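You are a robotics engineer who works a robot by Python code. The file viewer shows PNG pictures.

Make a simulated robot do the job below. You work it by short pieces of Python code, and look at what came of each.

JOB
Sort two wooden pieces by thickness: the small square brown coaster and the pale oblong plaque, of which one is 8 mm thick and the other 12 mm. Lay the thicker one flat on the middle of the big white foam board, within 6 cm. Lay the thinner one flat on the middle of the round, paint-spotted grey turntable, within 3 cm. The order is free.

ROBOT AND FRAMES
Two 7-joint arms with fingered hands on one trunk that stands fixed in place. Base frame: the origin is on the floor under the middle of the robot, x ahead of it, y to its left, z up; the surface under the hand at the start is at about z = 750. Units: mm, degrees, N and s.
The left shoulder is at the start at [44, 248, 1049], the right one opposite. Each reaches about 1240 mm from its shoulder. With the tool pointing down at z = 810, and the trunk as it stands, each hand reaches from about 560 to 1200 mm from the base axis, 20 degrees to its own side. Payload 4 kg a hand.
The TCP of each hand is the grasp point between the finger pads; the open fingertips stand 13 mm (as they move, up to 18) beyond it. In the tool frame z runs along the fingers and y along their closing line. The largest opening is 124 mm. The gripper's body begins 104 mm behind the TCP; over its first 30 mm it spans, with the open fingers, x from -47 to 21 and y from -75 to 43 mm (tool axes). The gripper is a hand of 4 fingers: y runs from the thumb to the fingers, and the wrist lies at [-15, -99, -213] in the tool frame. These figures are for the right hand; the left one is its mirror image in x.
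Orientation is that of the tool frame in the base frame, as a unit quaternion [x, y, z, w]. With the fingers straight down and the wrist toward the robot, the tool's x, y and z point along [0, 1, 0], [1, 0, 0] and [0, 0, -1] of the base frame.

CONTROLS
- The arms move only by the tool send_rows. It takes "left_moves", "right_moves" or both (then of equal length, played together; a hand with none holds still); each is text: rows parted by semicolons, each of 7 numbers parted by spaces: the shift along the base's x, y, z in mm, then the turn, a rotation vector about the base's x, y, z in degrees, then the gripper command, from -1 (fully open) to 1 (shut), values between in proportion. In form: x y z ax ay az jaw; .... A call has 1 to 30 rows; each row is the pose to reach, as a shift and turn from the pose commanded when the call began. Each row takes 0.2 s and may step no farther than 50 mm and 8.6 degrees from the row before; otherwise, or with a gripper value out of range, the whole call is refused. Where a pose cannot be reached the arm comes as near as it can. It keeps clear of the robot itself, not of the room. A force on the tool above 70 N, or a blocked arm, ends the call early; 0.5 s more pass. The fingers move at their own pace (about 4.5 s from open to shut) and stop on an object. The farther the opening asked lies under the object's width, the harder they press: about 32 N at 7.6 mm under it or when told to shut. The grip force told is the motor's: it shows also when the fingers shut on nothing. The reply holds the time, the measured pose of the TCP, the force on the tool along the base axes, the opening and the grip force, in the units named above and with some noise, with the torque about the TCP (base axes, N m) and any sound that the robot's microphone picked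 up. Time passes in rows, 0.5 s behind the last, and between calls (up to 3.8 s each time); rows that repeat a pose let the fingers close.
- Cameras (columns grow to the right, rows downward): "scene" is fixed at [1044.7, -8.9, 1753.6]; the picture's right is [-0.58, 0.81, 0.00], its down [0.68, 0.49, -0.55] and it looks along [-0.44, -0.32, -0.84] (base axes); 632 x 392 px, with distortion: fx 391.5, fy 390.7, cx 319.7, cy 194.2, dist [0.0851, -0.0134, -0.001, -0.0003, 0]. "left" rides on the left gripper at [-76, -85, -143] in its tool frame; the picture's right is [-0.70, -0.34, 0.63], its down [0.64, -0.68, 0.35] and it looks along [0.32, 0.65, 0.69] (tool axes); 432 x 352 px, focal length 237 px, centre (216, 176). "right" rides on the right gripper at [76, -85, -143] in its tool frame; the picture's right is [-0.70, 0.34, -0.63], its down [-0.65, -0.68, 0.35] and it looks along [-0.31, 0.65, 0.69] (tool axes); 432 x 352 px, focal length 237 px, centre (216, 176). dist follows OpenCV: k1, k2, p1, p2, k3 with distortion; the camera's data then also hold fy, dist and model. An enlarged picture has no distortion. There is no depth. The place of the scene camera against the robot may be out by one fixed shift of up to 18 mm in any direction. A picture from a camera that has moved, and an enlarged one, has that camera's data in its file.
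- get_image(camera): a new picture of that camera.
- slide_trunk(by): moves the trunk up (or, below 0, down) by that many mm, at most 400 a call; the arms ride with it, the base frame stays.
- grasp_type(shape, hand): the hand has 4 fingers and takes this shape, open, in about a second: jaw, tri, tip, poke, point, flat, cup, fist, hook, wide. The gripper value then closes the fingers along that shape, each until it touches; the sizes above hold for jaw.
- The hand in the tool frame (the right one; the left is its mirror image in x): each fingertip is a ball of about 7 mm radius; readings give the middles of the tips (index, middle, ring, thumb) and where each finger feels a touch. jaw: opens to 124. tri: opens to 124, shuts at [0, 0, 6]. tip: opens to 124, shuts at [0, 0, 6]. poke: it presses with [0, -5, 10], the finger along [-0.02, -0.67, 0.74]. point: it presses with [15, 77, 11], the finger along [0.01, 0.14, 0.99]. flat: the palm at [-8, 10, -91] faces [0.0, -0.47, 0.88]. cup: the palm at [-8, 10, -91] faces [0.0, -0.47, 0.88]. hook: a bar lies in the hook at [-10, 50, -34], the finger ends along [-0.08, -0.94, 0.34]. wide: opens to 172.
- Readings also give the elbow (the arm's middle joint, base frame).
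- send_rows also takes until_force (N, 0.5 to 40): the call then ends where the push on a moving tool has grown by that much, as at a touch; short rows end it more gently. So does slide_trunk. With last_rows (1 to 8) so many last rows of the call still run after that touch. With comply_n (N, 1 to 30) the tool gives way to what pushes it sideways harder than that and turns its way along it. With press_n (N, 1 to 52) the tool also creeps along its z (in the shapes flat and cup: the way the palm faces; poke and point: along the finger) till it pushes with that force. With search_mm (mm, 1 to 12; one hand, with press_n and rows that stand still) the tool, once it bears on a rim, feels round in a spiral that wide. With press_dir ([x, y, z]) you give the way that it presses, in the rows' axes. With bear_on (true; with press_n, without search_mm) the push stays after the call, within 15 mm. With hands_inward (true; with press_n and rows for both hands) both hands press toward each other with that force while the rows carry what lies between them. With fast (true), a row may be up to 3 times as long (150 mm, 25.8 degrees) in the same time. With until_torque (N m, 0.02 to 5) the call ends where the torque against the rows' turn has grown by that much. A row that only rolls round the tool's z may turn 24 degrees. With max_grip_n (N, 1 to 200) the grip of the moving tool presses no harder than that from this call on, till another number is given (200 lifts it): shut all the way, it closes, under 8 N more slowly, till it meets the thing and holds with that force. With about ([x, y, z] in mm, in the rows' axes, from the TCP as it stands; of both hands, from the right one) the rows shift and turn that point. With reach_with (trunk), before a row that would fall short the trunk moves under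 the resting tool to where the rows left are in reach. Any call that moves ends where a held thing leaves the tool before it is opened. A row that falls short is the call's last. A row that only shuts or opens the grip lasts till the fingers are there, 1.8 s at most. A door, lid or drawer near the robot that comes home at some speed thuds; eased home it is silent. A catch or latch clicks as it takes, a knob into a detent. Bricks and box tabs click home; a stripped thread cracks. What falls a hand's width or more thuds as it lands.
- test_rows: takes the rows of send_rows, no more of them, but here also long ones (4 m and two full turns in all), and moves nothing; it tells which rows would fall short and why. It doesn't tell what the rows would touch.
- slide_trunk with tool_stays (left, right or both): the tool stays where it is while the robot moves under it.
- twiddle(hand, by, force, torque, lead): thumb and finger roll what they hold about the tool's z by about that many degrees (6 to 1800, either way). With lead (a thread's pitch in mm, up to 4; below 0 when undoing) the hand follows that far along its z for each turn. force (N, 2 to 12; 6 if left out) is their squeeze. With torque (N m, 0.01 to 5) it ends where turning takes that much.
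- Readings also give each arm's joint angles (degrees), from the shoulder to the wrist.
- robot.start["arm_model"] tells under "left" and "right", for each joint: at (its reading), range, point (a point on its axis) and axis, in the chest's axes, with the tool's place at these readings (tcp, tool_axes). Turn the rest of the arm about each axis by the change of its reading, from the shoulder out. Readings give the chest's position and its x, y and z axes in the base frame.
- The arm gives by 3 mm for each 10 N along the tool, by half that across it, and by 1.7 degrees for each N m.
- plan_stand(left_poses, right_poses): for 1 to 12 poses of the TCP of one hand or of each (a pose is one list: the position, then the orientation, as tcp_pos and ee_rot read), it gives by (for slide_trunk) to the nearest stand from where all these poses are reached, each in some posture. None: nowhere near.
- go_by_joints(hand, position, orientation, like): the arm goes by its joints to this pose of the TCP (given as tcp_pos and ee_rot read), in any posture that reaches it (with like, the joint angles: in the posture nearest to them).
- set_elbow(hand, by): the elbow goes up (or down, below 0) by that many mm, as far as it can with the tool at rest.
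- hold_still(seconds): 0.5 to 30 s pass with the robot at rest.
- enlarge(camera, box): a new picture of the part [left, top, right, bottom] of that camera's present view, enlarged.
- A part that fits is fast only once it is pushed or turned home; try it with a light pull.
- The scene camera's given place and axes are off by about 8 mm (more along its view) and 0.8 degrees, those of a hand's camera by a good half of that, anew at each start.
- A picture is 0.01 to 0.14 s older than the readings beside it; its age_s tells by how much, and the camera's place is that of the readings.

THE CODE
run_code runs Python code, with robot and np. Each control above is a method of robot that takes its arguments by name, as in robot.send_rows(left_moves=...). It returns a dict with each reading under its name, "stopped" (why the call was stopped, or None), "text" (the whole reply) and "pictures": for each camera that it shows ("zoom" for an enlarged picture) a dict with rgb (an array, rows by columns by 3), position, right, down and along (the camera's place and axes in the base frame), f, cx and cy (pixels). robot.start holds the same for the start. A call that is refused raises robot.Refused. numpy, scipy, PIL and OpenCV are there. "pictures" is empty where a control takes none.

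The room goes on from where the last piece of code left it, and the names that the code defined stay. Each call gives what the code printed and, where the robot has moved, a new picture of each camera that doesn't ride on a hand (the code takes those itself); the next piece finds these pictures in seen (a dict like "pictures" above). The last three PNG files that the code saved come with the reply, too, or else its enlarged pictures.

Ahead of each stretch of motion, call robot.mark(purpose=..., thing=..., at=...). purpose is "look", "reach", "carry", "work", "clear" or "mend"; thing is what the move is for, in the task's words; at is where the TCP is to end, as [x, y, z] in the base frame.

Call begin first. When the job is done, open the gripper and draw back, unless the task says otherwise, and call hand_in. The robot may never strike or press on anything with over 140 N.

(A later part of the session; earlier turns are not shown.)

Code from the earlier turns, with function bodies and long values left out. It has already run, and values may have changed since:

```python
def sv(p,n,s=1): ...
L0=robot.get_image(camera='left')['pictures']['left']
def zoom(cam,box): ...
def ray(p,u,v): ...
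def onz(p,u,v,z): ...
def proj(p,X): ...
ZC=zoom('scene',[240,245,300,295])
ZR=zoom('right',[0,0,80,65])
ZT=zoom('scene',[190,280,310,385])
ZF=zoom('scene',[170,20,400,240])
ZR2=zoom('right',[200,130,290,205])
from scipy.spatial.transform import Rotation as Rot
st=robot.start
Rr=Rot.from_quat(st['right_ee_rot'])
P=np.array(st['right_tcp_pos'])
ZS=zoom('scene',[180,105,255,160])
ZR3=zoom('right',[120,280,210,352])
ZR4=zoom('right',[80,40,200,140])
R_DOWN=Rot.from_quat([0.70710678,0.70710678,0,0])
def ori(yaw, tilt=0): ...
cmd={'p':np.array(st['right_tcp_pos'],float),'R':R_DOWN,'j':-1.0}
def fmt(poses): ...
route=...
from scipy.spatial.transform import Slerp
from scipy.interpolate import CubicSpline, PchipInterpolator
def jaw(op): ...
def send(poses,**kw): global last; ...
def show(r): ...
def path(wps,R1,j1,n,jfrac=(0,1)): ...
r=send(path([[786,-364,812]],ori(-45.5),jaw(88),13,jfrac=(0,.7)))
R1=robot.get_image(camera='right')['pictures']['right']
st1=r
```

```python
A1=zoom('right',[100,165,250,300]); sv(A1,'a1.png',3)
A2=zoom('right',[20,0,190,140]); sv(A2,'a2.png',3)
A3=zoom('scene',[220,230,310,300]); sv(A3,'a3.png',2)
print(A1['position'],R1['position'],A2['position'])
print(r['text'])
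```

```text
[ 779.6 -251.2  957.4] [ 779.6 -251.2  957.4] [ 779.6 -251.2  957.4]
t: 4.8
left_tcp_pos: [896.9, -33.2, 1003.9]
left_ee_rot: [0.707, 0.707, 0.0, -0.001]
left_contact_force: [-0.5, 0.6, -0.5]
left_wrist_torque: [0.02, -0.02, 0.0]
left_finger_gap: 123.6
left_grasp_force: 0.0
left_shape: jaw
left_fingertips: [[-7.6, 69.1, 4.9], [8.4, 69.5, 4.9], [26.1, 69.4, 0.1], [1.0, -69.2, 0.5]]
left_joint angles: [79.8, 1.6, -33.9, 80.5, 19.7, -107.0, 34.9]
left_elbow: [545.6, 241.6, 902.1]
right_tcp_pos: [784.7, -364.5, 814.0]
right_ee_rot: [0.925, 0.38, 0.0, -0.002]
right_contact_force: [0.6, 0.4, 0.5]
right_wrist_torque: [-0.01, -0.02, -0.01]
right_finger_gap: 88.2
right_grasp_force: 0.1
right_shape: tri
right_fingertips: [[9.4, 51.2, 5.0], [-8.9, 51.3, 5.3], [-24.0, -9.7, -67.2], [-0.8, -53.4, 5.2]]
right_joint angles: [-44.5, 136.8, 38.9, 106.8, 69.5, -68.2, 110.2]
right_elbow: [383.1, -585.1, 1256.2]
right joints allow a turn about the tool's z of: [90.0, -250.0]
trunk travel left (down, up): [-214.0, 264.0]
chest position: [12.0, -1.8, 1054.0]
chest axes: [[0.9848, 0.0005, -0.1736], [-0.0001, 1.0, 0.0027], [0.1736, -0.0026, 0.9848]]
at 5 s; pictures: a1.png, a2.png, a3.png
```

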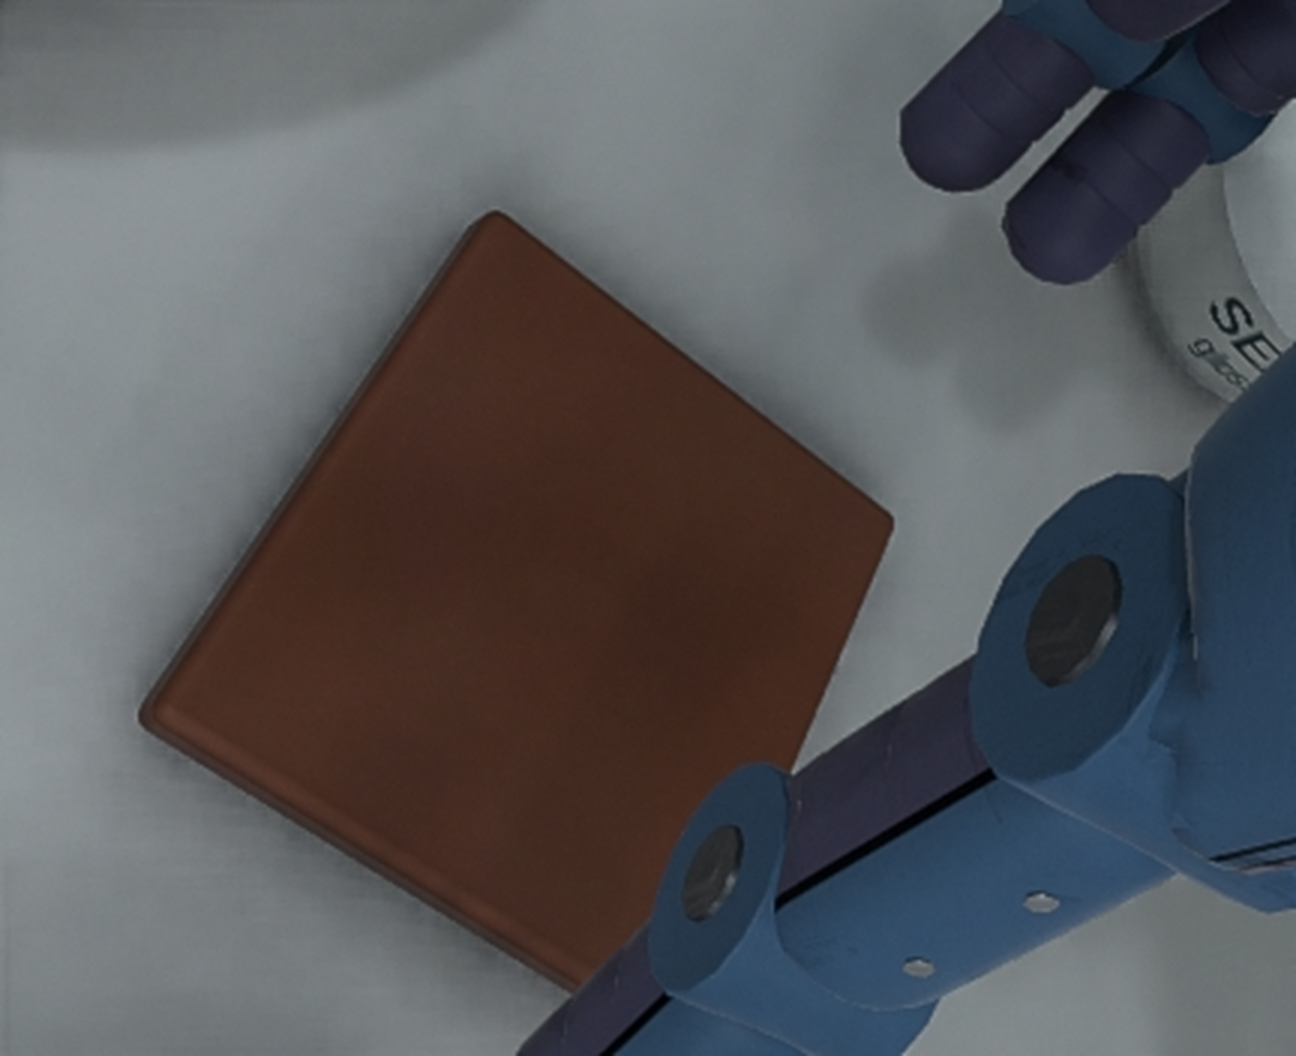

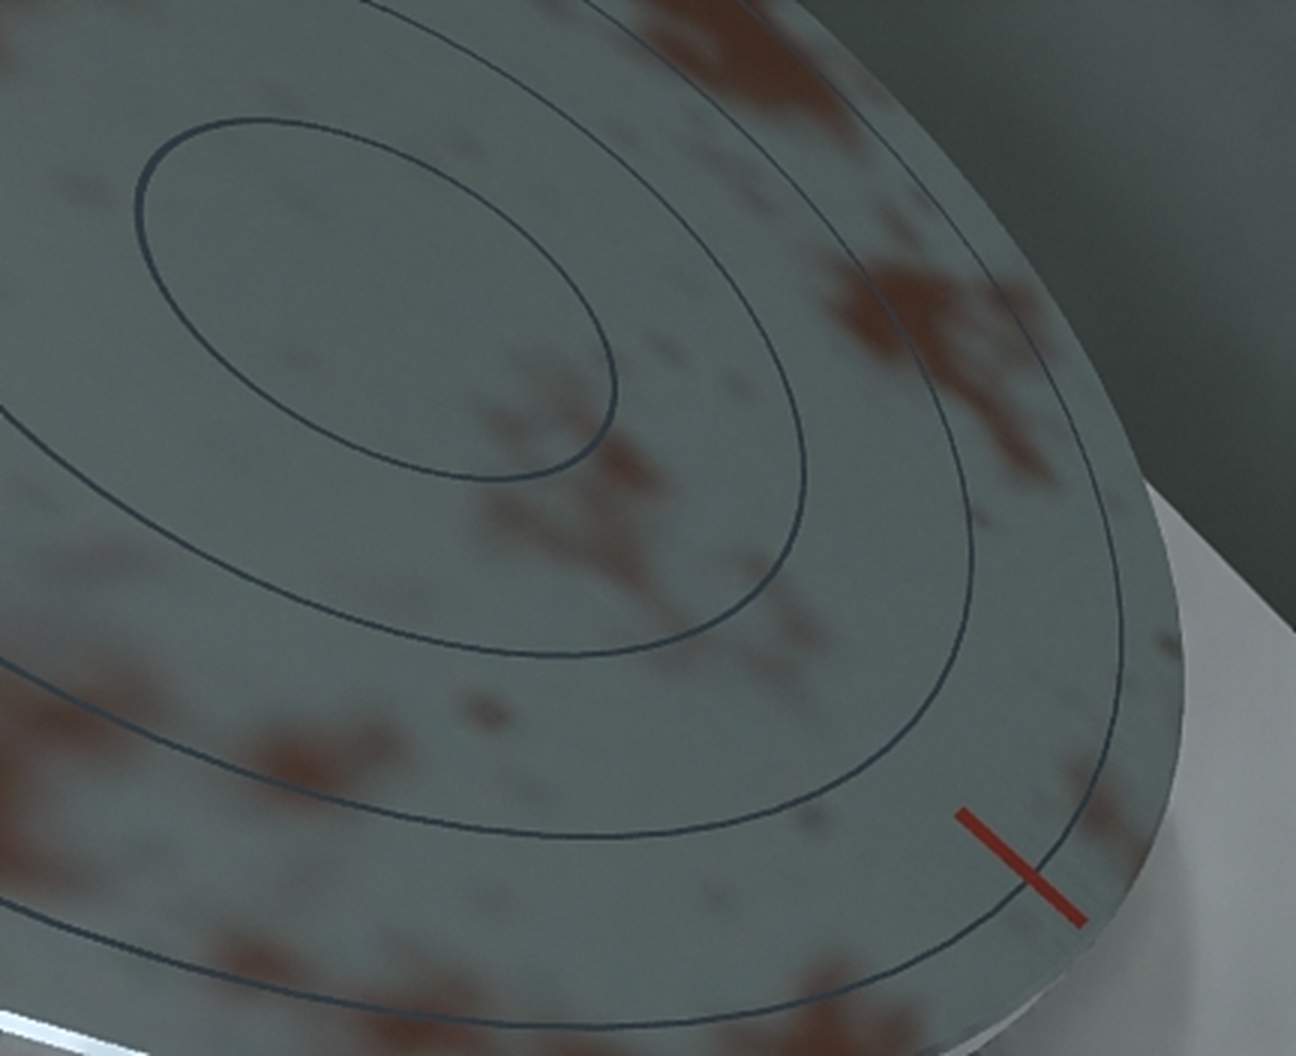

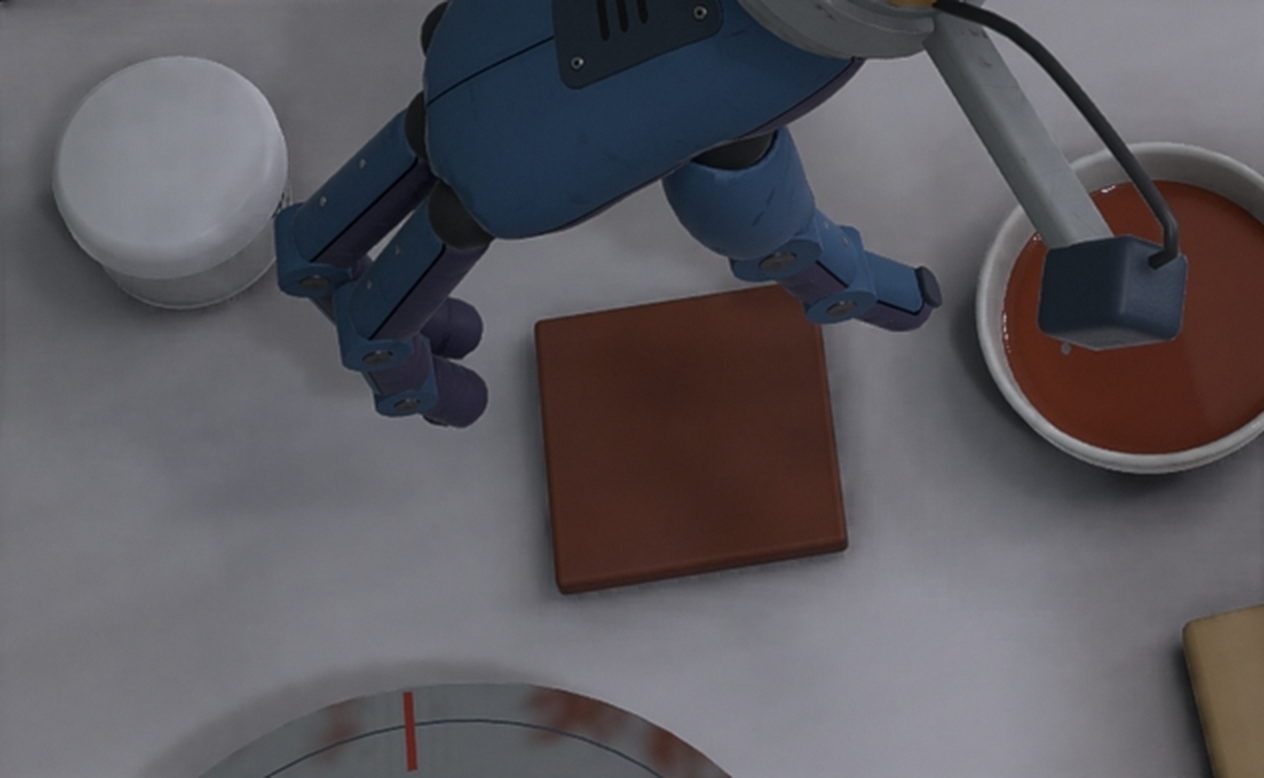

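```python
from scipy.optimize import least_squares
def corr(p,x):
    M=np.array([p['right'],p['down'],p['along']]).T
    q=dict(p); q['position']=p['position']+M@x[:3]
    M2=M@Rot.from_rotvec(x[3:6],degrees=True).as_matrix()
    q['right'],q['down'],q['along']=M2.T; return q
def tipw(s,i): return np.array(s['right_tcp_pos'])+Rot.from_quat(s['right_ee_rot']).apply(s['right_fingertips'][i])
obs=[('c1','s',ZC,417,216,2),('c1','r',ZR,566,452,2),('c1','r',A1,897,518,3),
('c4','s',ZC,449,586,2),('c4','r',ZR,519,65,2),('c4','r',A1,494,205,3),
('c3','s',ZC,857,521,2),('c3','r',A1,146,716,3),
('m1','s',A3,412,770,2),('m1','r',A2,960,812,3),('m2','s',A3,408,692,2),('m2','r',A2,1084,924,3),
('sp','s',ZT,697,237,2),('sp','r',A2,487,712,3),
('fc','s',ZF,302,746,2),('fc','r',ZR4,659,618,2),('fc','r',R1,581,370,2)]
known=[(tipw(st,0),'r',ZR2,208,370,2),(tipw(st,1),'r',ZR2,326,475,2),(tipw(st,2),'r',ZR2,468,555,2),(tipw(st,3),'r',ZR3,345,590,2),
(tipw(st,0),'s',ZS,478,648,2),(tipw(st,3),'s',ZS,923,190,2),
(tipw(st1,0),'r',A1,958,133,3),(tipw(st1,1),'r',A1,1060,227,3),
(tipw(st1,0),'s',A3,458,397,2),(tipw(st1,1),'s',A3,453,328,2),(tipw(st1,3),'s',A3,903,300,2)]
def BA():
    names=sorted({o[0] for o in obs})
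    X0=[]
    for n in names:
        o=[o for o in obs if o[0]==n][0]; X0+=list(onz(o[2],o[3]/o[5],o[4]/o[5],770))
    def res(x):
        cs={'s':x[:6],'r':x[6:12]}; out=list(x[:3]/12)+list(x[3:6]/.7)+list(x[6:9]/4)+list(x[9:12]/.45)
        for o in obs+known:
            X=x[12+3*names.index(o[0]):][:3] if isinstance(o[0],str) else o[0]
            q=corr(o[2],cs[o[1]]); d=(X-q['position'])@q['along']
            out+=list((proj(q,X)-np.array(o[3:5])/o[5])*d/q['f']/0.8)
        return out
    s=least_squares(res,np.r_[np.zeros(12),X0])
    print('cams',s.x[:12]); print('res',np.array(s.fun[12:]).reshape(-1,2).round(1).tolist())
    return s.x[:6],s.x[6:12],{n:s.x[12+3*i:15+3*i] for i,n in enumerate(names)}
xs,xr,PT=BA(); print(PT)
cc=(PT['c1']+PT['c3'])/2; print('coaster',cc,np.degrees(np.arctan2(*(PT['c4']-PT['c3'])[1::-1])),np.degrees(np.arctan2(*(PT['c4']-PT['c1'])[1::-1])),np.linalg.norm(PT['c4']-PT['c3']),np.linalg.norm(PT['c4']-PT['c1']))
print('tt',onz(corr(ZT,xs),303,182.5,PT['m1'][2]))
print('bowl',[onz(corr(A3,xs),977/2,310/2,h) for h in(775,785)],[onz(corr(R1,xr),240/2,662/2,h) for h in(775,785)])
# coaster side profile in the right camera's first view
q=corr(ZR,xr); g=ZR['rgb'].astype(float)
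from scipy.ndimage import map_coordinates
b1=onz(q,20/2,349/2,750); b2=onz(q,520/2,486/2,750)
for h in np.arange(-1.5,14,.5):
    uv=np.array([proj(q,b1+(b2-b1)*t+[0,0,h]) for t in np.linspace(0,1,150)])
    print(h,[round(map_coordinates(g[...,c],[uv[:,1]-.5,uv[:,0]-.5],order=1).mean(),1) for c in range(3)])
```

```text
cams [-2.1  -7.29 -0.83 -0.26 -0.11  0.26 -0.33 -3.26  2.12  0.17  0.18  0.33]
res [[-0.5, -0.3], [0.1, -0.2], [-0.4, 0.4], [-0.7, 0.2], [0.1, -0.3], [-0.2, 0.8], [-0.2, -0.2], [-0.3, 0.0], [-0.0, -0.1], [-0.1, -0.0], [0.0, 0.0], [0.0, 0.0], [-0.1, -0.1], [-0.1, 0.0], [0.1, 1.0], [-0.1, 0.3], [0.8, 0.2], [0.5, -1.1], [-1.1, -0.7], [0.2, 0.4], [1.2, -1.1], [0.4, -0.2], [0.4, -0.4], [-0.8, 0.1], [0.2, 1.0], [0.3, 1.2], [0.3, 0.4], [-0.1, -1.7]]
{'c1': array([ 789.16, -414.39,  756.7 ]), 'c3': array([ 788.89, -315.13,  759.73]), 'c4': array([ 837.77, -365.93,  755.43]), 'fc': array([ 828.57, -618.27,  754.49]), 'm1': array([ 898.2 , -347.45,  803.01]), 'm2': array([ 885.45, -359.74,  803.6 ]), 'sp': array([ 900.2 , -300.48,  802.94])}
coaster [ 789.02 -364.76  758.22] -46.10126632203309 44.90619896701894 70.63062080568879 68.65610597373829
tt [ 947.72 -297.49  803.01]
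bowl [array([ 728.85, -321.01,  775.  ]), array([ 732.03, -317.89,  785.  ])] [array([ 740.97, -308.92,  775.  ]), array([ 743.29, -305.82,  785.  ])]
-1.5 [np.float64(58.4), np.float64(60.9), np.float64(61.5)]
-1.0 [np.float64(47.5), np.float64(49.6), np.float64(50.1)]
-0.5 [np.float64(43.1), np.float64(43.2), np.float64(43.2)]
0.0 [np.float64(40.0), np.float64(34.6), np.float64(32.9)]
0.5 [np.float64(38.4), np.float64(26.1), np.float64(22.2)]
1.0 [np.float64(41.9), np.float64(26.0), np.float64(20.8)]
1.5 [np.float64(45.1), np.float64(27.8), np.float64(22.1)]
2.0 [np.float64(47.7), np.float64(29.6), np.float64(23.4)]
2.5 [np.float64(49.3), np.float64(30.5), np.float64(24.1)]
3.0 [np.float64(50.5), np.float64(31.3), np.float64(24.7)]
3.5 [np.float64(51.6), np.float64(31.8), np.float64(25.1)]
4.0 [np.float64(52.9), np.float64(32.6), np.float64(25.7)]
4.5 [np.float64(54.4), np.float64(33.5), np.float64(26.3)]
5.0 [np.float64(56.4), np.float64(34.6), np.float64(27.0)]
5.5 [np.float64(58.8), np.float64(36.0), np.float64(27.8)]
6.0 [np.float64(61.8), np.float64(37.8), np.float64(28.8)]
6.5 [np.float64(66.0), np.float64(40.4), np.float64(30.8)]
7.0 [np.float64(71.7), np.float64(44.2), np.float64(33.9)]
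7.5 [np.float64(77.5), np.float64(48.3), np.float64(37.3)]
8.0 [np.float64(81.6), np.float64(51.5), np.float64(40.2)]
8.5 [np.float64(80.8), np.float64(50.7), np.float64(39.5)]
9.0 [np.float64(79.9), np.float64(49.9), np.float64(38.8)]
9.5 [np.float64(80.1), np.float64(50.2), np.float64(39.0)]
10.0 [np.float64(80.1), np.float64(50.2), np.float64(38.9)]
10.5 [np.float64(80.0), np.float64(50.2), np.float64(38.8)]
11.0 [np.float64(79.9), np.float64(50.0), np.float64(38.8)]
11.5 [np.float64(79.7), np.float64(49.8), np.float64(38.6)]
12.0 [np.float64(79.6), np.float64(49.8), np.float64(38.7)]
12.5 [np.float64(79.6), np.float64(49.7), np.float64(38.6)]
13.0 [np.float64(79.5), np.float64(49.6), np.float64(38.5)]
13.5 [np.float64(79.5), np.float64(49.6), np.float64(38.4)]
at 5 s; pictures: none, as the robot has not moved
```

```python
robot.mark(purpose='reach',thing='small square brown coaster',at=[790,-365,763])
Rc=ori(-45.7)
r=send(path([[790.3,-365.2,790],[790.3,-365.2,767]],Rc,jaw(80),5))
z0=cmd['p'][2]
r=send([([790.3,-365.2,z0-1.3*i],Rc,jaw(80)) for i in range(1,10)],until_force=2.5)
print(r['text'][:300])
sv(zoom('right',[120,150,290,340]),'a1.png',2); sv(zoom('scene',[220,230,310,300]),'a3.png',2)
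```

```text
stopped: None
  t 6.2
  right_tcp_pos [789.0, -364.9, 768.8]
  right_ee_rot [0.925, 0.38, 0.0, -0.002]
  right_contact_force [0.5, -0.2, 0.0]
  right_wrist_torque [-0.02, 0.03, 0.01]
  right_finger_gap 80.0
  right_grasp_force 0.1
  right_shape tri
  right_fingertips [[7.6, 47.1, 5.2], [-9.2, 46.4, 5.7], [-24.0, -9.7, -67.2], [-0.1, -47.6, 3.6]]
  right_joint angles [-48.2, 137.7, 37.9, 105.7, 66.5, -66.0, 113.0]
  right_elbow [396.7, -582.0, 1236.6]
  right joints allow a turn about the tool's z of [90.0, -60.0]
stopped: stopped in row 7 (right hand): the force on the tool changed by as much as was asked; the commanded pose now lies on the row's line, as far along as the tool got
  t 8.1
  right_tcp_pos [789.7, -365.4, 763.3]
  right_ee_rot [0.925, 0.38, 0.0, -0.001]
  right_contact_force [0.3, 0.3, 0.5]
  right_wrist_torque [0.02, 0.0, 0.04]
  right_finger_gap 80.4
  right_grasp_force 0.1
  right_shape tri
  right_fingertips [[7.6, 47.1, 5.2], [-9.2, 46.4, 5.7], [-24.0, -9.7, -67.2], [-0.1, -47.6, 3.6]]
  right_touch [None, [-13.3, 46.8, 12.7], None, None]
  right_joint angles [-48.6, 137.8, 37.8, 105.6, 66.0, -65.8, 113.5]
  right_elbow [400.4, -579.0, 1234.2]
  right joints allow a turn about the tool's z of [90.0, -60.0]
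t: 8.1
left_tcp_pos: [897.0, -33.1, 1003.6]
left_ee_rot: [0.707, 0.707, 0.0, -0.001]
left_contact_force: [-0.3, -0.6, 0.7]
left_wrist_torque: [-0.02, -0.03, 0.01]
left_finger_gap: 123.6
left_grasp_force: 0.0
left_shape: jaw
left_fingertips: [[-7.6, 69.1, 4.9], [8.4, 69.5, 4.9], [26.1, 69.4, 0.1], [1
at 8 s; pictures: scene, a1.png, a3.png
```

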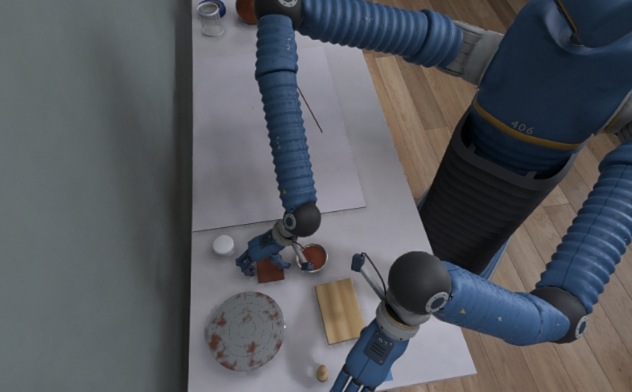

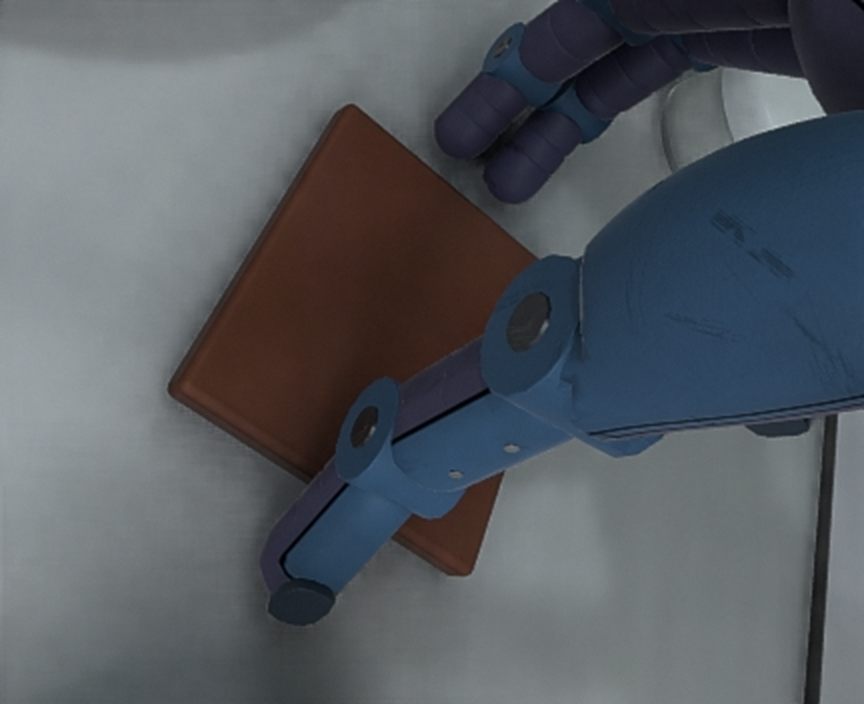

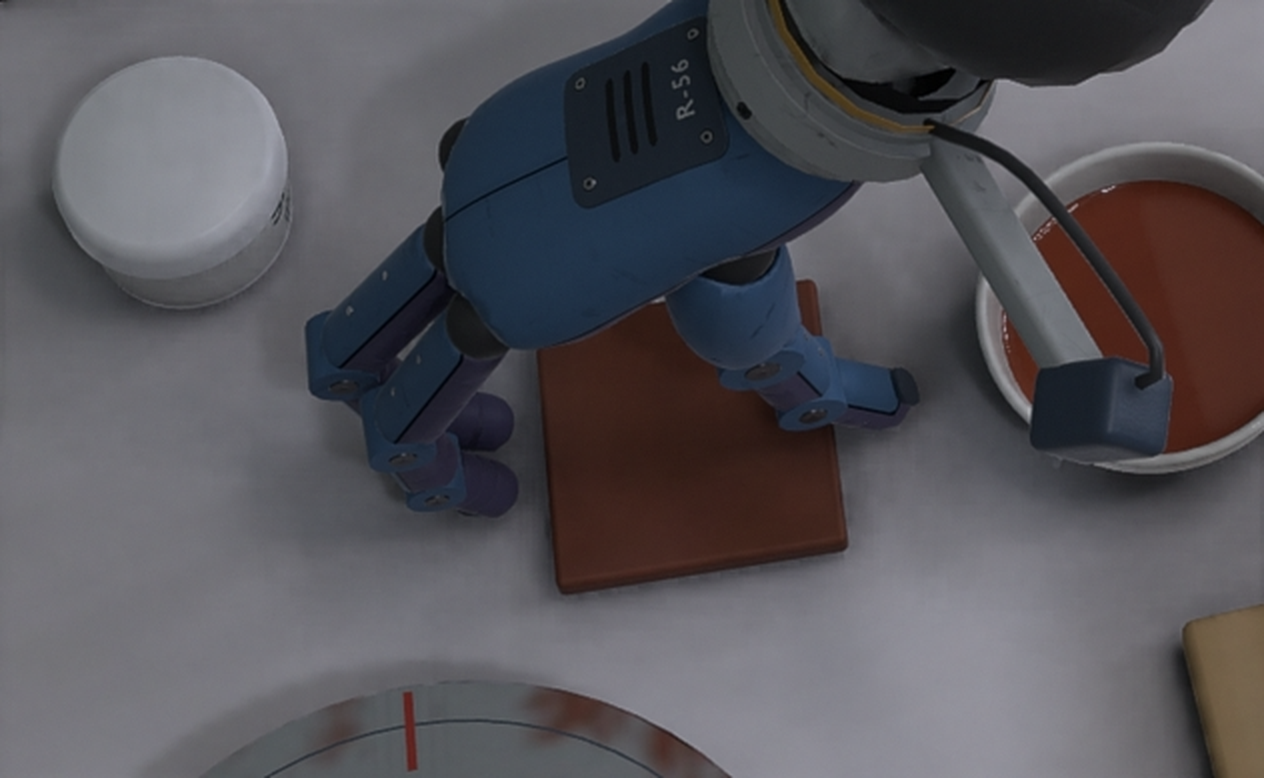

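```python
cmd['p']=np.array([790.3,-365.2,763.0])
Rc=ori(-45.7,-0.8)
r=send([([790.3,-365.2,762.6],Rc,jaw(o)) for o in (73,66,58,58,58)],max_grip_n=12)
sv(zoom('right',[120,150,290,340]),'a1.png',2); sv(zoom('scene',[220,230,310,300]),'a3.png',2)
```

```text
stopped: None
  t 9.7
  right_tcp_pos [790.0, -364.9, 763.7]
  right_ee_rot [0.926, 0.377, 0.001, 0.003]
  right_contact_force [-0.5, 0.8, 2.8]
  right_mean force [0.13, -0.06, 1.96]
  right_wrist_torque [0.09, 0.02, -0.01]
  right_finger_gap 68.3
  right_grasp_force 12.0
  right_shape tri
  right_fingertips [[8.1, 40.3, 4.8], [-8.7, 39.7, 4.5], [-24.1, -7.5, -77.7], [-0.5, -41.7, 5.7]]
  right_touch [[8.1, 35.4, 5.3], [-9.1, 34.9, 5.3], None, [0.1, -34.9, 4.8]]
  right_joint angles [-48.6, 138.0, 37.7, 105.6, 65.7, -66.2, 114.1]
  right_elbow [398.6, -581.3, 1236.1]
  right joints allow a turn about the tool's z of [90.0, -60.0]
at 10 s; pictures: scene, a1.png, a3.png
```

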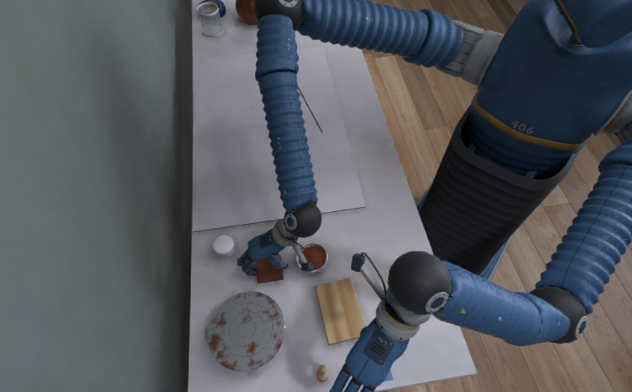

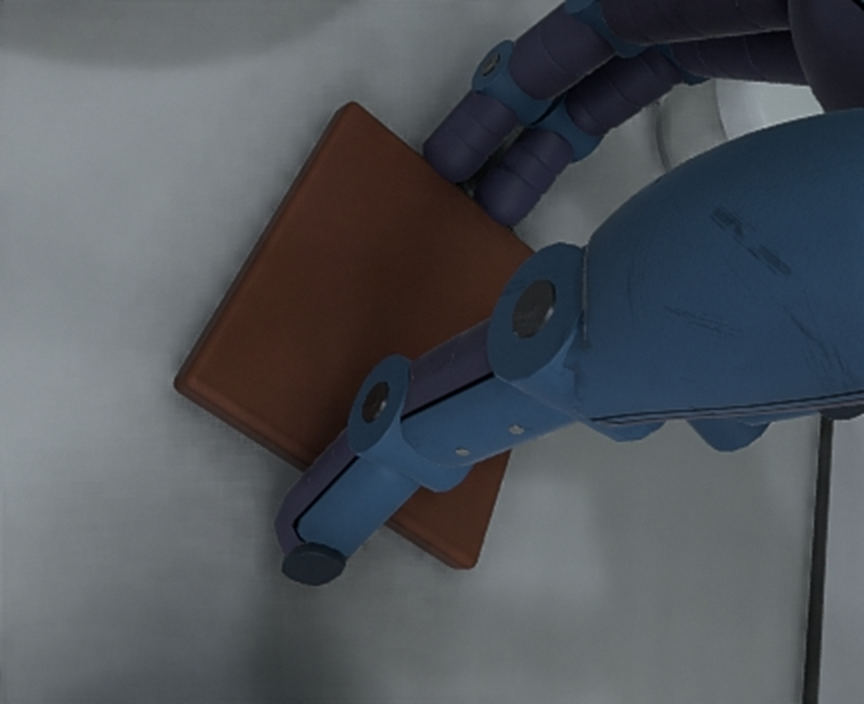

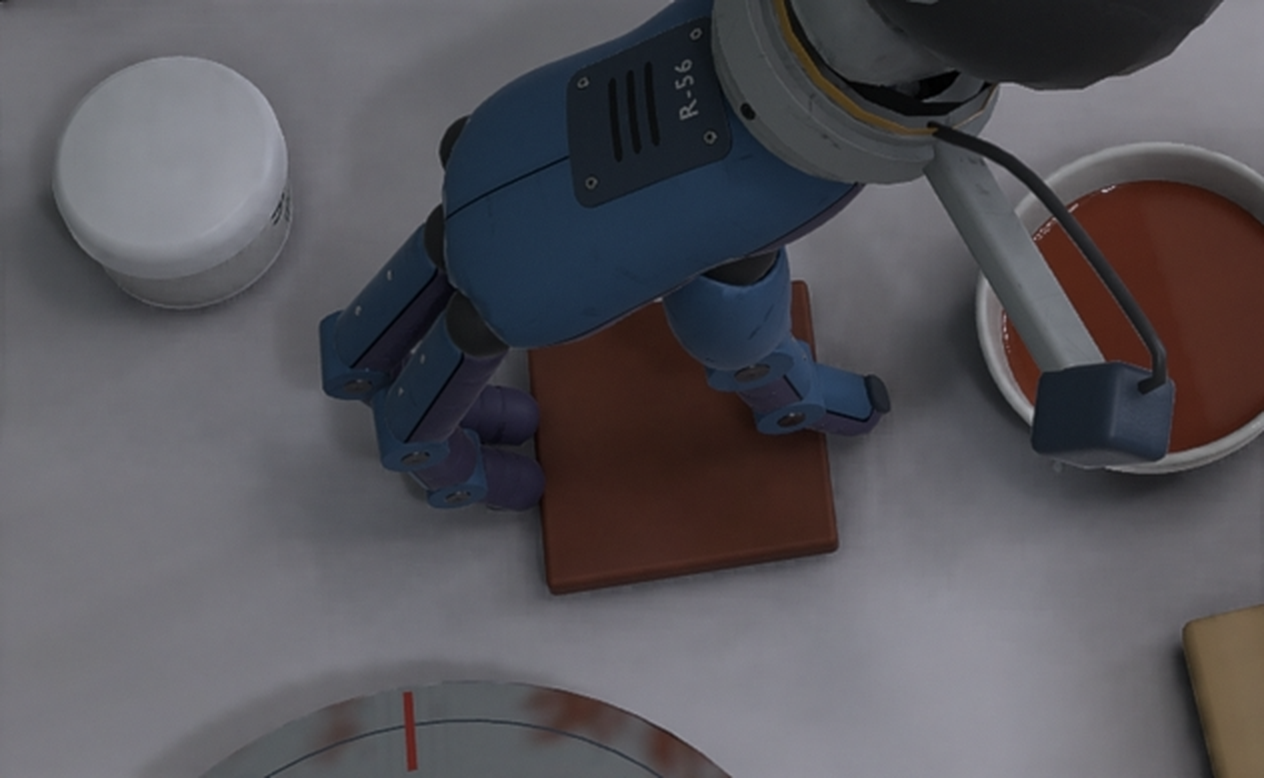

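```python
robot.mark(purpose='carry',thing='small square brown coaster (the thinner piece) to the turntable',at=[948,-297.5,816])
r=send(path([[791,-365,803],[815,-354,838],[880,-326,846],[936,-302,838],[948.3,-297.5,823]],Rc,jaw(58),14))
sv(robot.get_image(camera='right')['pictures']['right'],'a1.png',2); sv(zoom('scene',[190,270,310,385]),'a3.png',2)
```

```text
stopped: stopped in row 4 (right hand): the held thing left the tool; the commanded pose is now the measured one
  t 10.9
  right_tcp_pos [791.3, -364.8, 810.6]
  right_ee_rot [0.926, 0.377, 0.002, 0.004]
  right_contact_force [0.0, 0.4, 0.6]
  right_wrist_torque [-0.05, 0.0, -0.02]
  right_finger_gap 58.2
  right_grasp_force 0.0
  right_shape tri
  right_fingertips [[9.1, 35.3, 5.1], [-9.2, 35.4, 3.7], [-23.8, -10.9, -67.1], [0.6, -36.9, 6.1]]
  right_joint angles [-44.8, 137.7, 38.4, 105.8, 69.1, -67.8, 110.8]
  right_elbow [386.1, -580.3, 1257.0]
  right joints allow a turn about the tool's z of [90.0, -250.0]
at 11 s; pictures: scene, a1.png, a3.png
```

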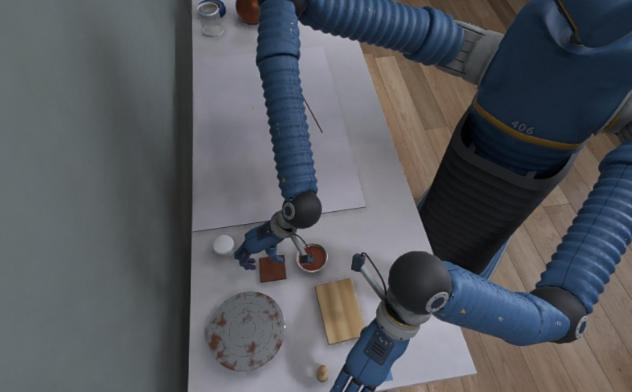

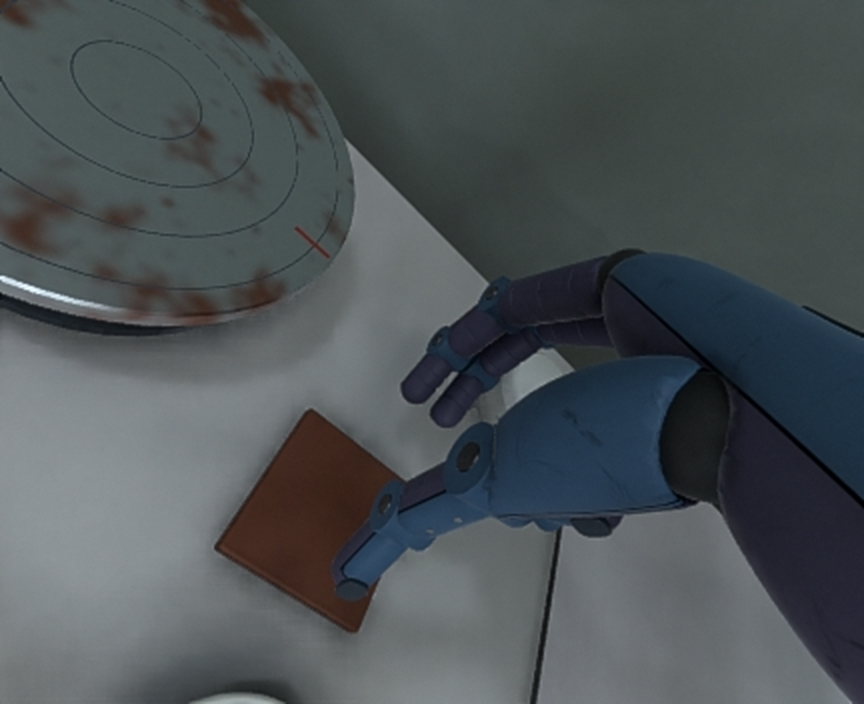

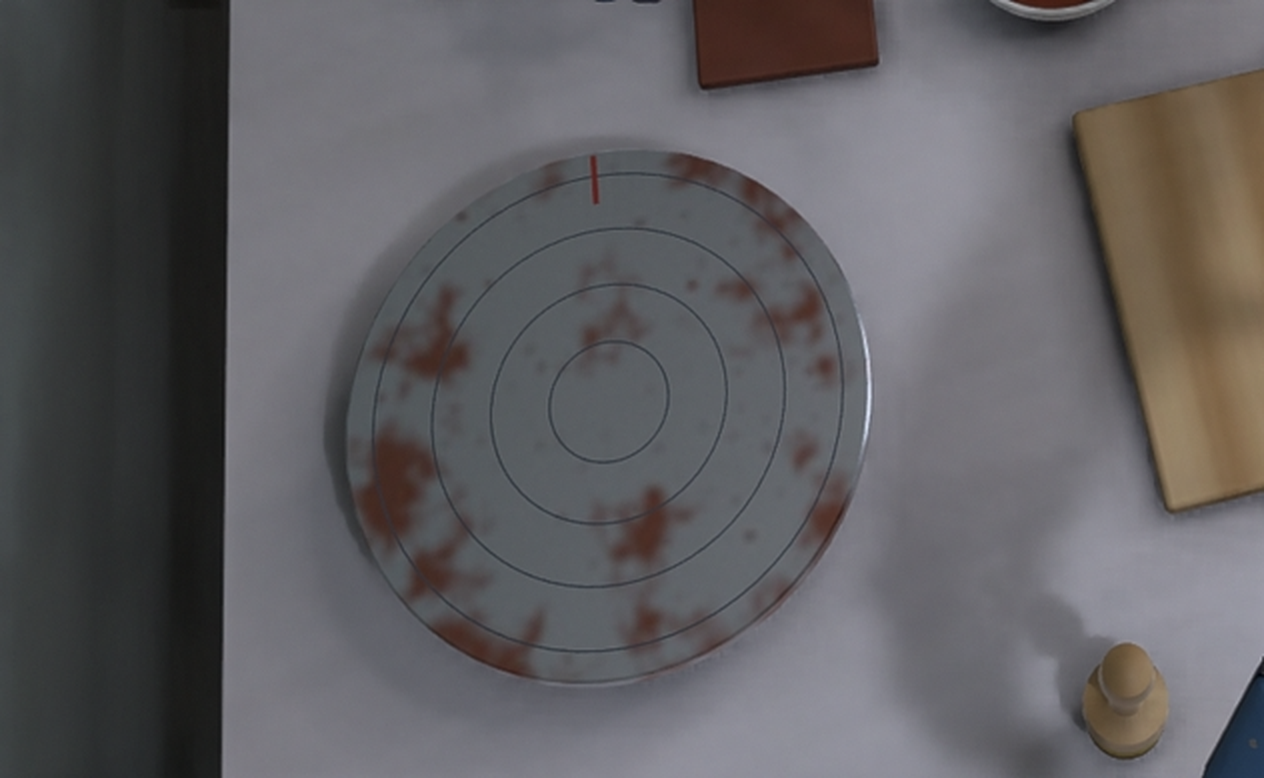

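```python
st2=last
cmd['p']=np.array(st2['right_tcp_pos']); cmd['R']=Rot.from_quat(st2['right_ee_rot'])
B1=zoom('right',[100,160,260,325]); sv(B1,'a1.png',3)
B2=zoom('scene',[230,235,300,290]); sv(B2,'a2.png',2)
B3=zoom('right',[150,230,230,305]); sv(B3,'a3.png',2)
for i in (0,1,3): print(proj(corr(B1,xr),tipw(st2,i))*3,proj(corr(B2,xs),tipw(st2,i))*2,proj(corr(B3,xr),tipw(st2,i))*2)
print(B1['f'],B2['f'],B3['f'])
```

```text
[835.08 235.36] [476.08 455.74] [ 612.45 -311.63]
[937.88 315.08] [468.44 360.53] [ 763.25 -194.69]
[642.6  808.87] [866.11 360.29] [330.12 529.62]
504.9 2776.4 1110.9
at 11 s; pictures: a1.png, a2.png, a3.png
```

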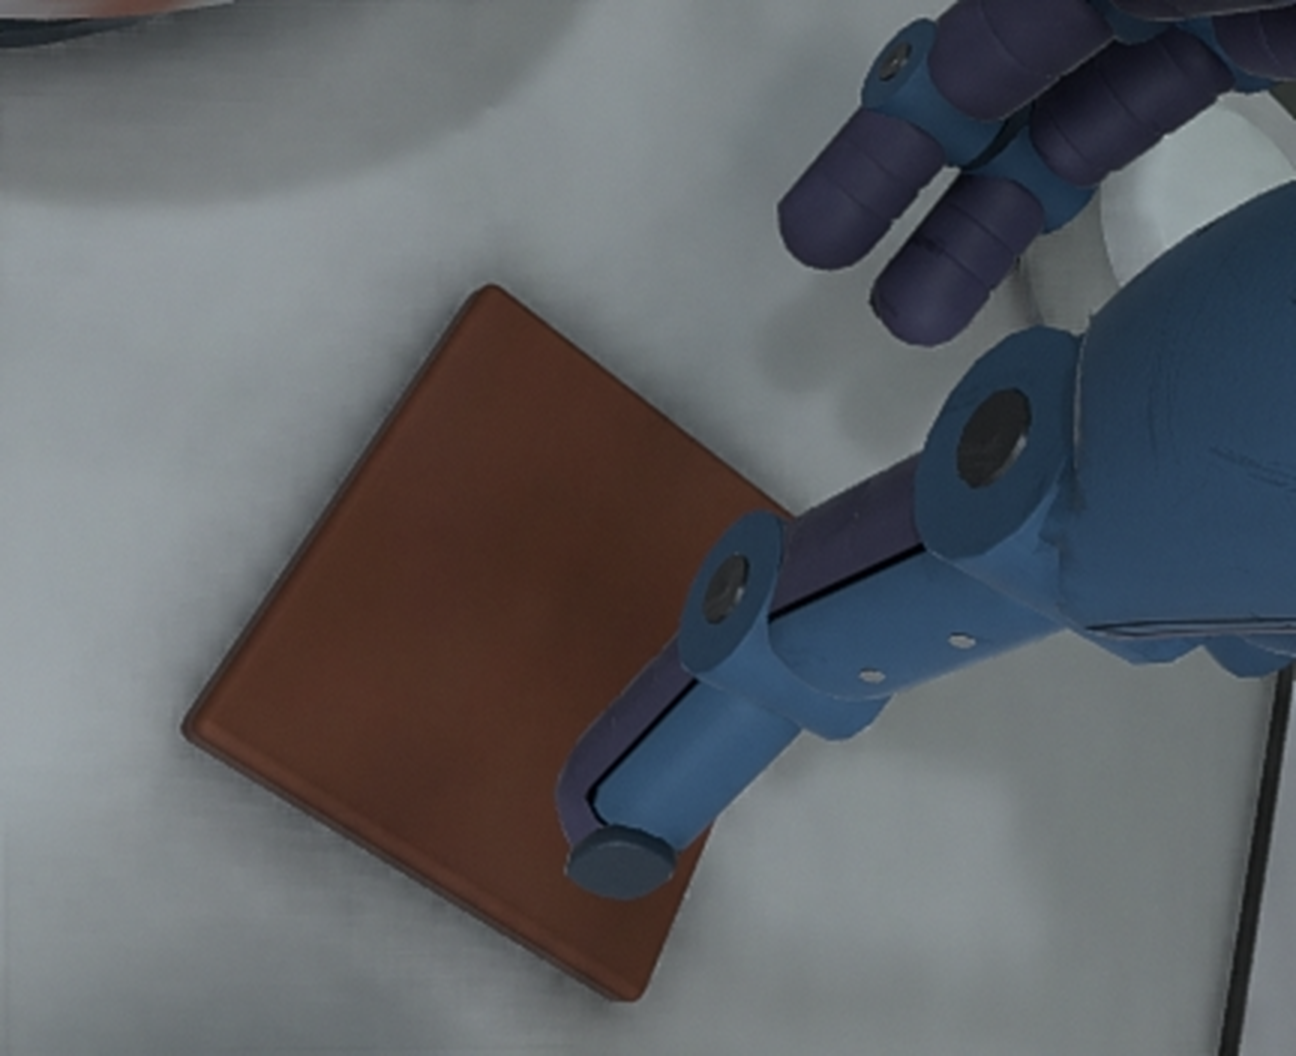

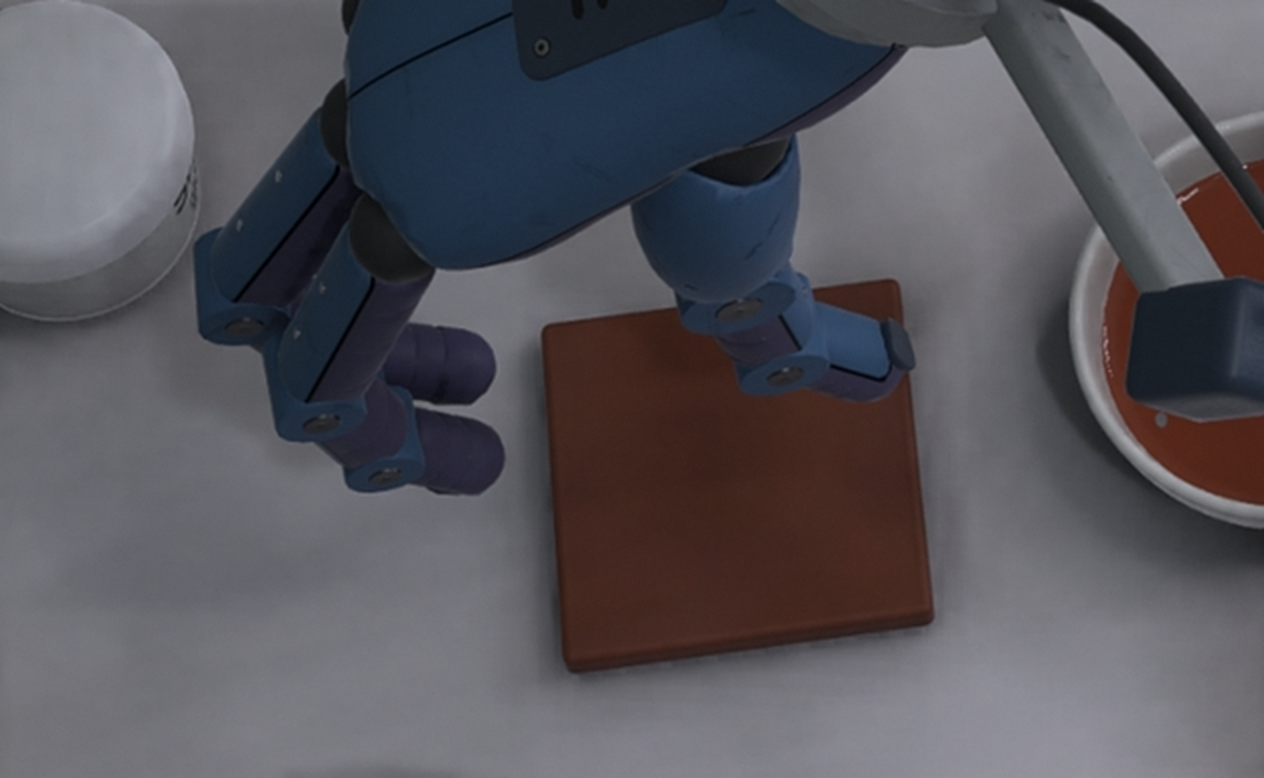

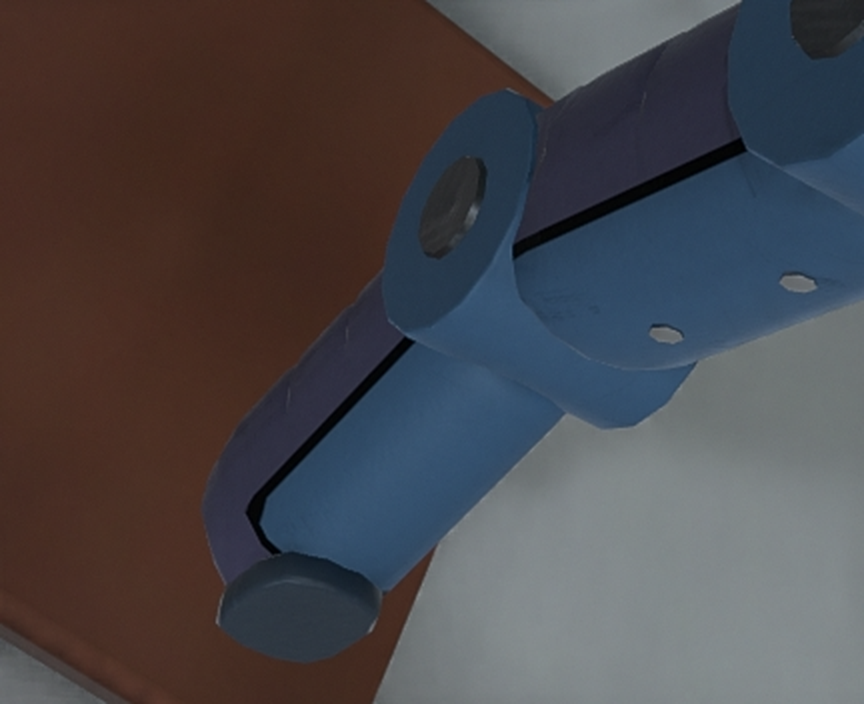

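```python
def tri(*vs):
    A=np.zeros((3,3));b=np.zeros(3)
    for p,u,v in vs:
        d=ray(p,u,v); M=np.eye(3)-np.outer(d,d); A+=M; b+=M@p['position']
    return np.linalg.solve(A,b)
def tool(s,X): return Rot.from_quat(s['right_ee_rot']).inv().apply(X-np.array(s['right_tcp_pos']))
b1,b2=corr(B1,xr),corr(B2,xs)
print('gap58 IP',tool(st2,tri((b1,727/3,588/3),(b2,786/2,375/2))),'MCP',tool(st2,tri((b1,994/3,437/3),(b2,740/2,308/2))),'tip',tool(st2,tri((b1,636/3,800/3),(b2,862/2,360/2))))
print('idx DIP',tool(st2,tri((b1,894/3,61/3),(b2,386/2,475/2))),'tip',tool(st2,tri((b1,828/3,220/3),(b2,467/2,456/2))))
print('gap88 IP',tool(st1,tri((corr(A1,xr),711/3,873/3),(corr(A3,xs),841/2,307/2))),'MCP',tool(st1,tri((corr(A1,xr),1073/3,620/3),(corr(A3,xs),778/2,260/2))))
print('gap124 IP',tool(st,tri((corr(ZR3,xr),515/2,345/2),(corr(ZS,xs),902/2,148/2))),'idxDIP',tool(st,tri((corr(ZR2,xr),301/2,210/2),(corr(ZS,xs),474/2,595/2))))
C=[onz(b2,u/2,v/2,758.5) for u,v in [(541,326),(898,277),(934,611),(564,659)]]; print(C,np.mean(C,0))
C2=[onz(b1,u/3,v/3,758.5) for u,v in [(490,279),(189,730),(638,1006)]]; print(C2,(C2[0]+C2[2])/2)
print(np.degrees(np.arctan2(*(C[0]-C[1])[1::-1])),np.degrees(np.arctan2(*(C[3]-C[0])[1::-1])),np.degrees(np.arctan2(*(C2[0]-C2[1])[1::-1])))
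```

```text
gap58 IP [ 12.7  -22.94 -16.73] MCP [ 16.53 -17.84 -55.76] tip [ -0.   -35.95   8.34]
idx DIP [ 19.16  49.53 -12.24] tip [ 9.81 36.97  5.42]
gap88 IP [ 12.33 -39.5  -20.21] MCP [ 16.32 -28.17 -57.91]
gap124 IP [  9.26 -59.08 -23.65] idxDIP [ 15.7   70.27 -16.85]
[array([ 783.96, -409.39,  758.5 ]), array([ 735.58, -359.34,  758.5 ]), array([ 785.13, -311.34,  758.5 ]), array([ 832.9 , -362.01,  758.5 ])] [ 784.39 -360.52  758.5 ]
[array([ 833.18, -360.09,  758.5 ]), array([ 785.83, -310.65,  758.5 ]), array([ 736.6 , -358.12,  758.5 ])] [ 784.89 -359.1   758.5 ]
-45.96679090569199 44.06932297104489 -46.231821567813334
at 11 s; pictures: none, as the robot has not moved
```

```python
Q=zoom('right',[120,150,290,340])
def camat(Q,s_now,s):
    Rn=Rot.from_quat(s_now['right_ee_rot']); Rs=Rot.from_quat(s['right_ee_rot']); D=Rs*Rn.inv()
    q=dict(Q); q['position']=np.array(s['right_tcp_pos'])+D.apply(Q['position']-np.array(s_now['right_tcp_pos']))
    for k in('right','down','along'): q[k]=D.apply(Q[k])
    return q
sa={'right_tcp_pos':[789.7,-365.4,763.3],'right_ee_rot':[0.925,0.38,0,-0.001]}
sb={'right_tcp_pos':[790.0,-364.9,763.7],'right_ee_rot':[0.926,0.377,0.001,0.003]}
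a3=corr(A3,xs)
for s,pts in((sa,dict(IP=(364,425,814,414),MCP=(529,321,762,369),nail=(301,602,905,386),DIP=(501,50,436,499))),(sb,dict(IP=(376,402,791,418),MCP=(533,312,750,371),nail=(314,564,877,394),DIP=(490,65,458,494)))):
    q=corr(camat(Q,st2,s),xr)
    print({k:tool(s,tri((q,v[0]/2,v[1]/2),(a3,v[2]/2,v[3]/2))) for k,v in pts.items()})
print('nail58',tool(st2,tri((b1,621/3,863/3),(b2,899/2,345/2))))
print([m for m in dir(robot) if not m.startswith('_')])
```

```text
{'IP': array([ 13.22, -32.39, -18.81]), 'MCP': array([ 16.16, -23.08, -55.86]), 'nail': array([ -0.13, -53.83,   2.75]), 'DIP': array([ 17.52,  58.01, -13.27])}
{'IP': array([ 10.93, -26.53, -14.86]), 'MCP': array([ 14.29, -19.72, -53.26]), 'nail': array([ -2.22, -46.77,   7.84]), 'DIP': array([ 17.46,  52.94, -12.54])}
nail58 [  0.24 -42.96   4.46]
['Refused', 'start']
at 11 s; pictures: 042_zoom.png
```

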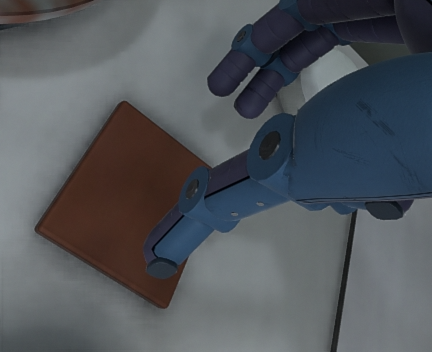

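```python
robot.mark(purpose='mend',thing='small square brown coaster',at=[785,-360,764])
Rc=ori(-46,-2.0); G=np.array([785.3,-360.2])
r=send(path([[*G,792],[*G,768]],Rc,jaw(80),7,jfrac=(0,.55)))
r=send([([*G,768-1.2*i],Rc,jaw(80)) for i in range(1,9)],until_force=2.5)
cmd['p']=np.array([*G,r['right_tcp_pos'][2]-0.2])
sv(zoom('right',[120,150,290,340]),'a1.png',2); sv(zoom('scene',[220,230,310,300]),'a3.png',2)
```

```text
stopped: None
  t 12.8
  right_tcp_pos [786.6, -358.5, 768.4]
  right_ee_rot [0.927, 0.374, 0.003, 0.017]
  right_contact_force [0.6, -0.1, 0.1]
  right_wrist_torque [0.0, -0.02, -0.01]
  right_finger_gap 79.2
  right_grasp_force 0.1
  right_shape tri
  right_fingertips [[9.2, 47.0, 4.4], [-8.4, 47.0, 3.6], [-23.8, -10.9, -67.1], [-0.4, -47.2, 4.3]]
  right_joint angles [-47.9, 139.0, 37.2, 106.7, 64.9, -67.5, 116.1]
  right_elbow [406.7, -574.1, 1242.9]
  right joints allow a turn about the tool's z of [80.0, -70.0]
stopped: stopped in row 7 (right hand): the force on the tool changed by as much as was asked; the commanded pose now lies on the row's line, as far along as the tool got
  t 14.7
  right_tcp_pos [786.1, -360.3, 762.4]
  right_ee_rot [0.928, 0.373, 0.003, 0.015]
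  right_contact_force [0.3, -0.4, 0.6]
  right_wrist_torque [0.06, 0.07, -0.03]
  right_finger_gap 80.0
  right_grasp_force 0.1
  right_shape tri
  right_fingertips [[9.2, 47.0, 4.4], [-8.4, 47.0, 3.6], [-23.8, -10.9, -67.1], [0.1, -48.5, 3.7]]
  right_touch [None, None, None, [0.0, -48.5, 10.3]]
  right_joint angles [-48.4, 139.0, 37.1, 106.5, 64.7, -67.2, 116.4]
  right_elbow [400.5, -574.9, 1239.3]
  right joints allow a turn about the tool's z of [80.0, -70.0]
at 15 s; pictures: scene, a1.png, a3.png
```

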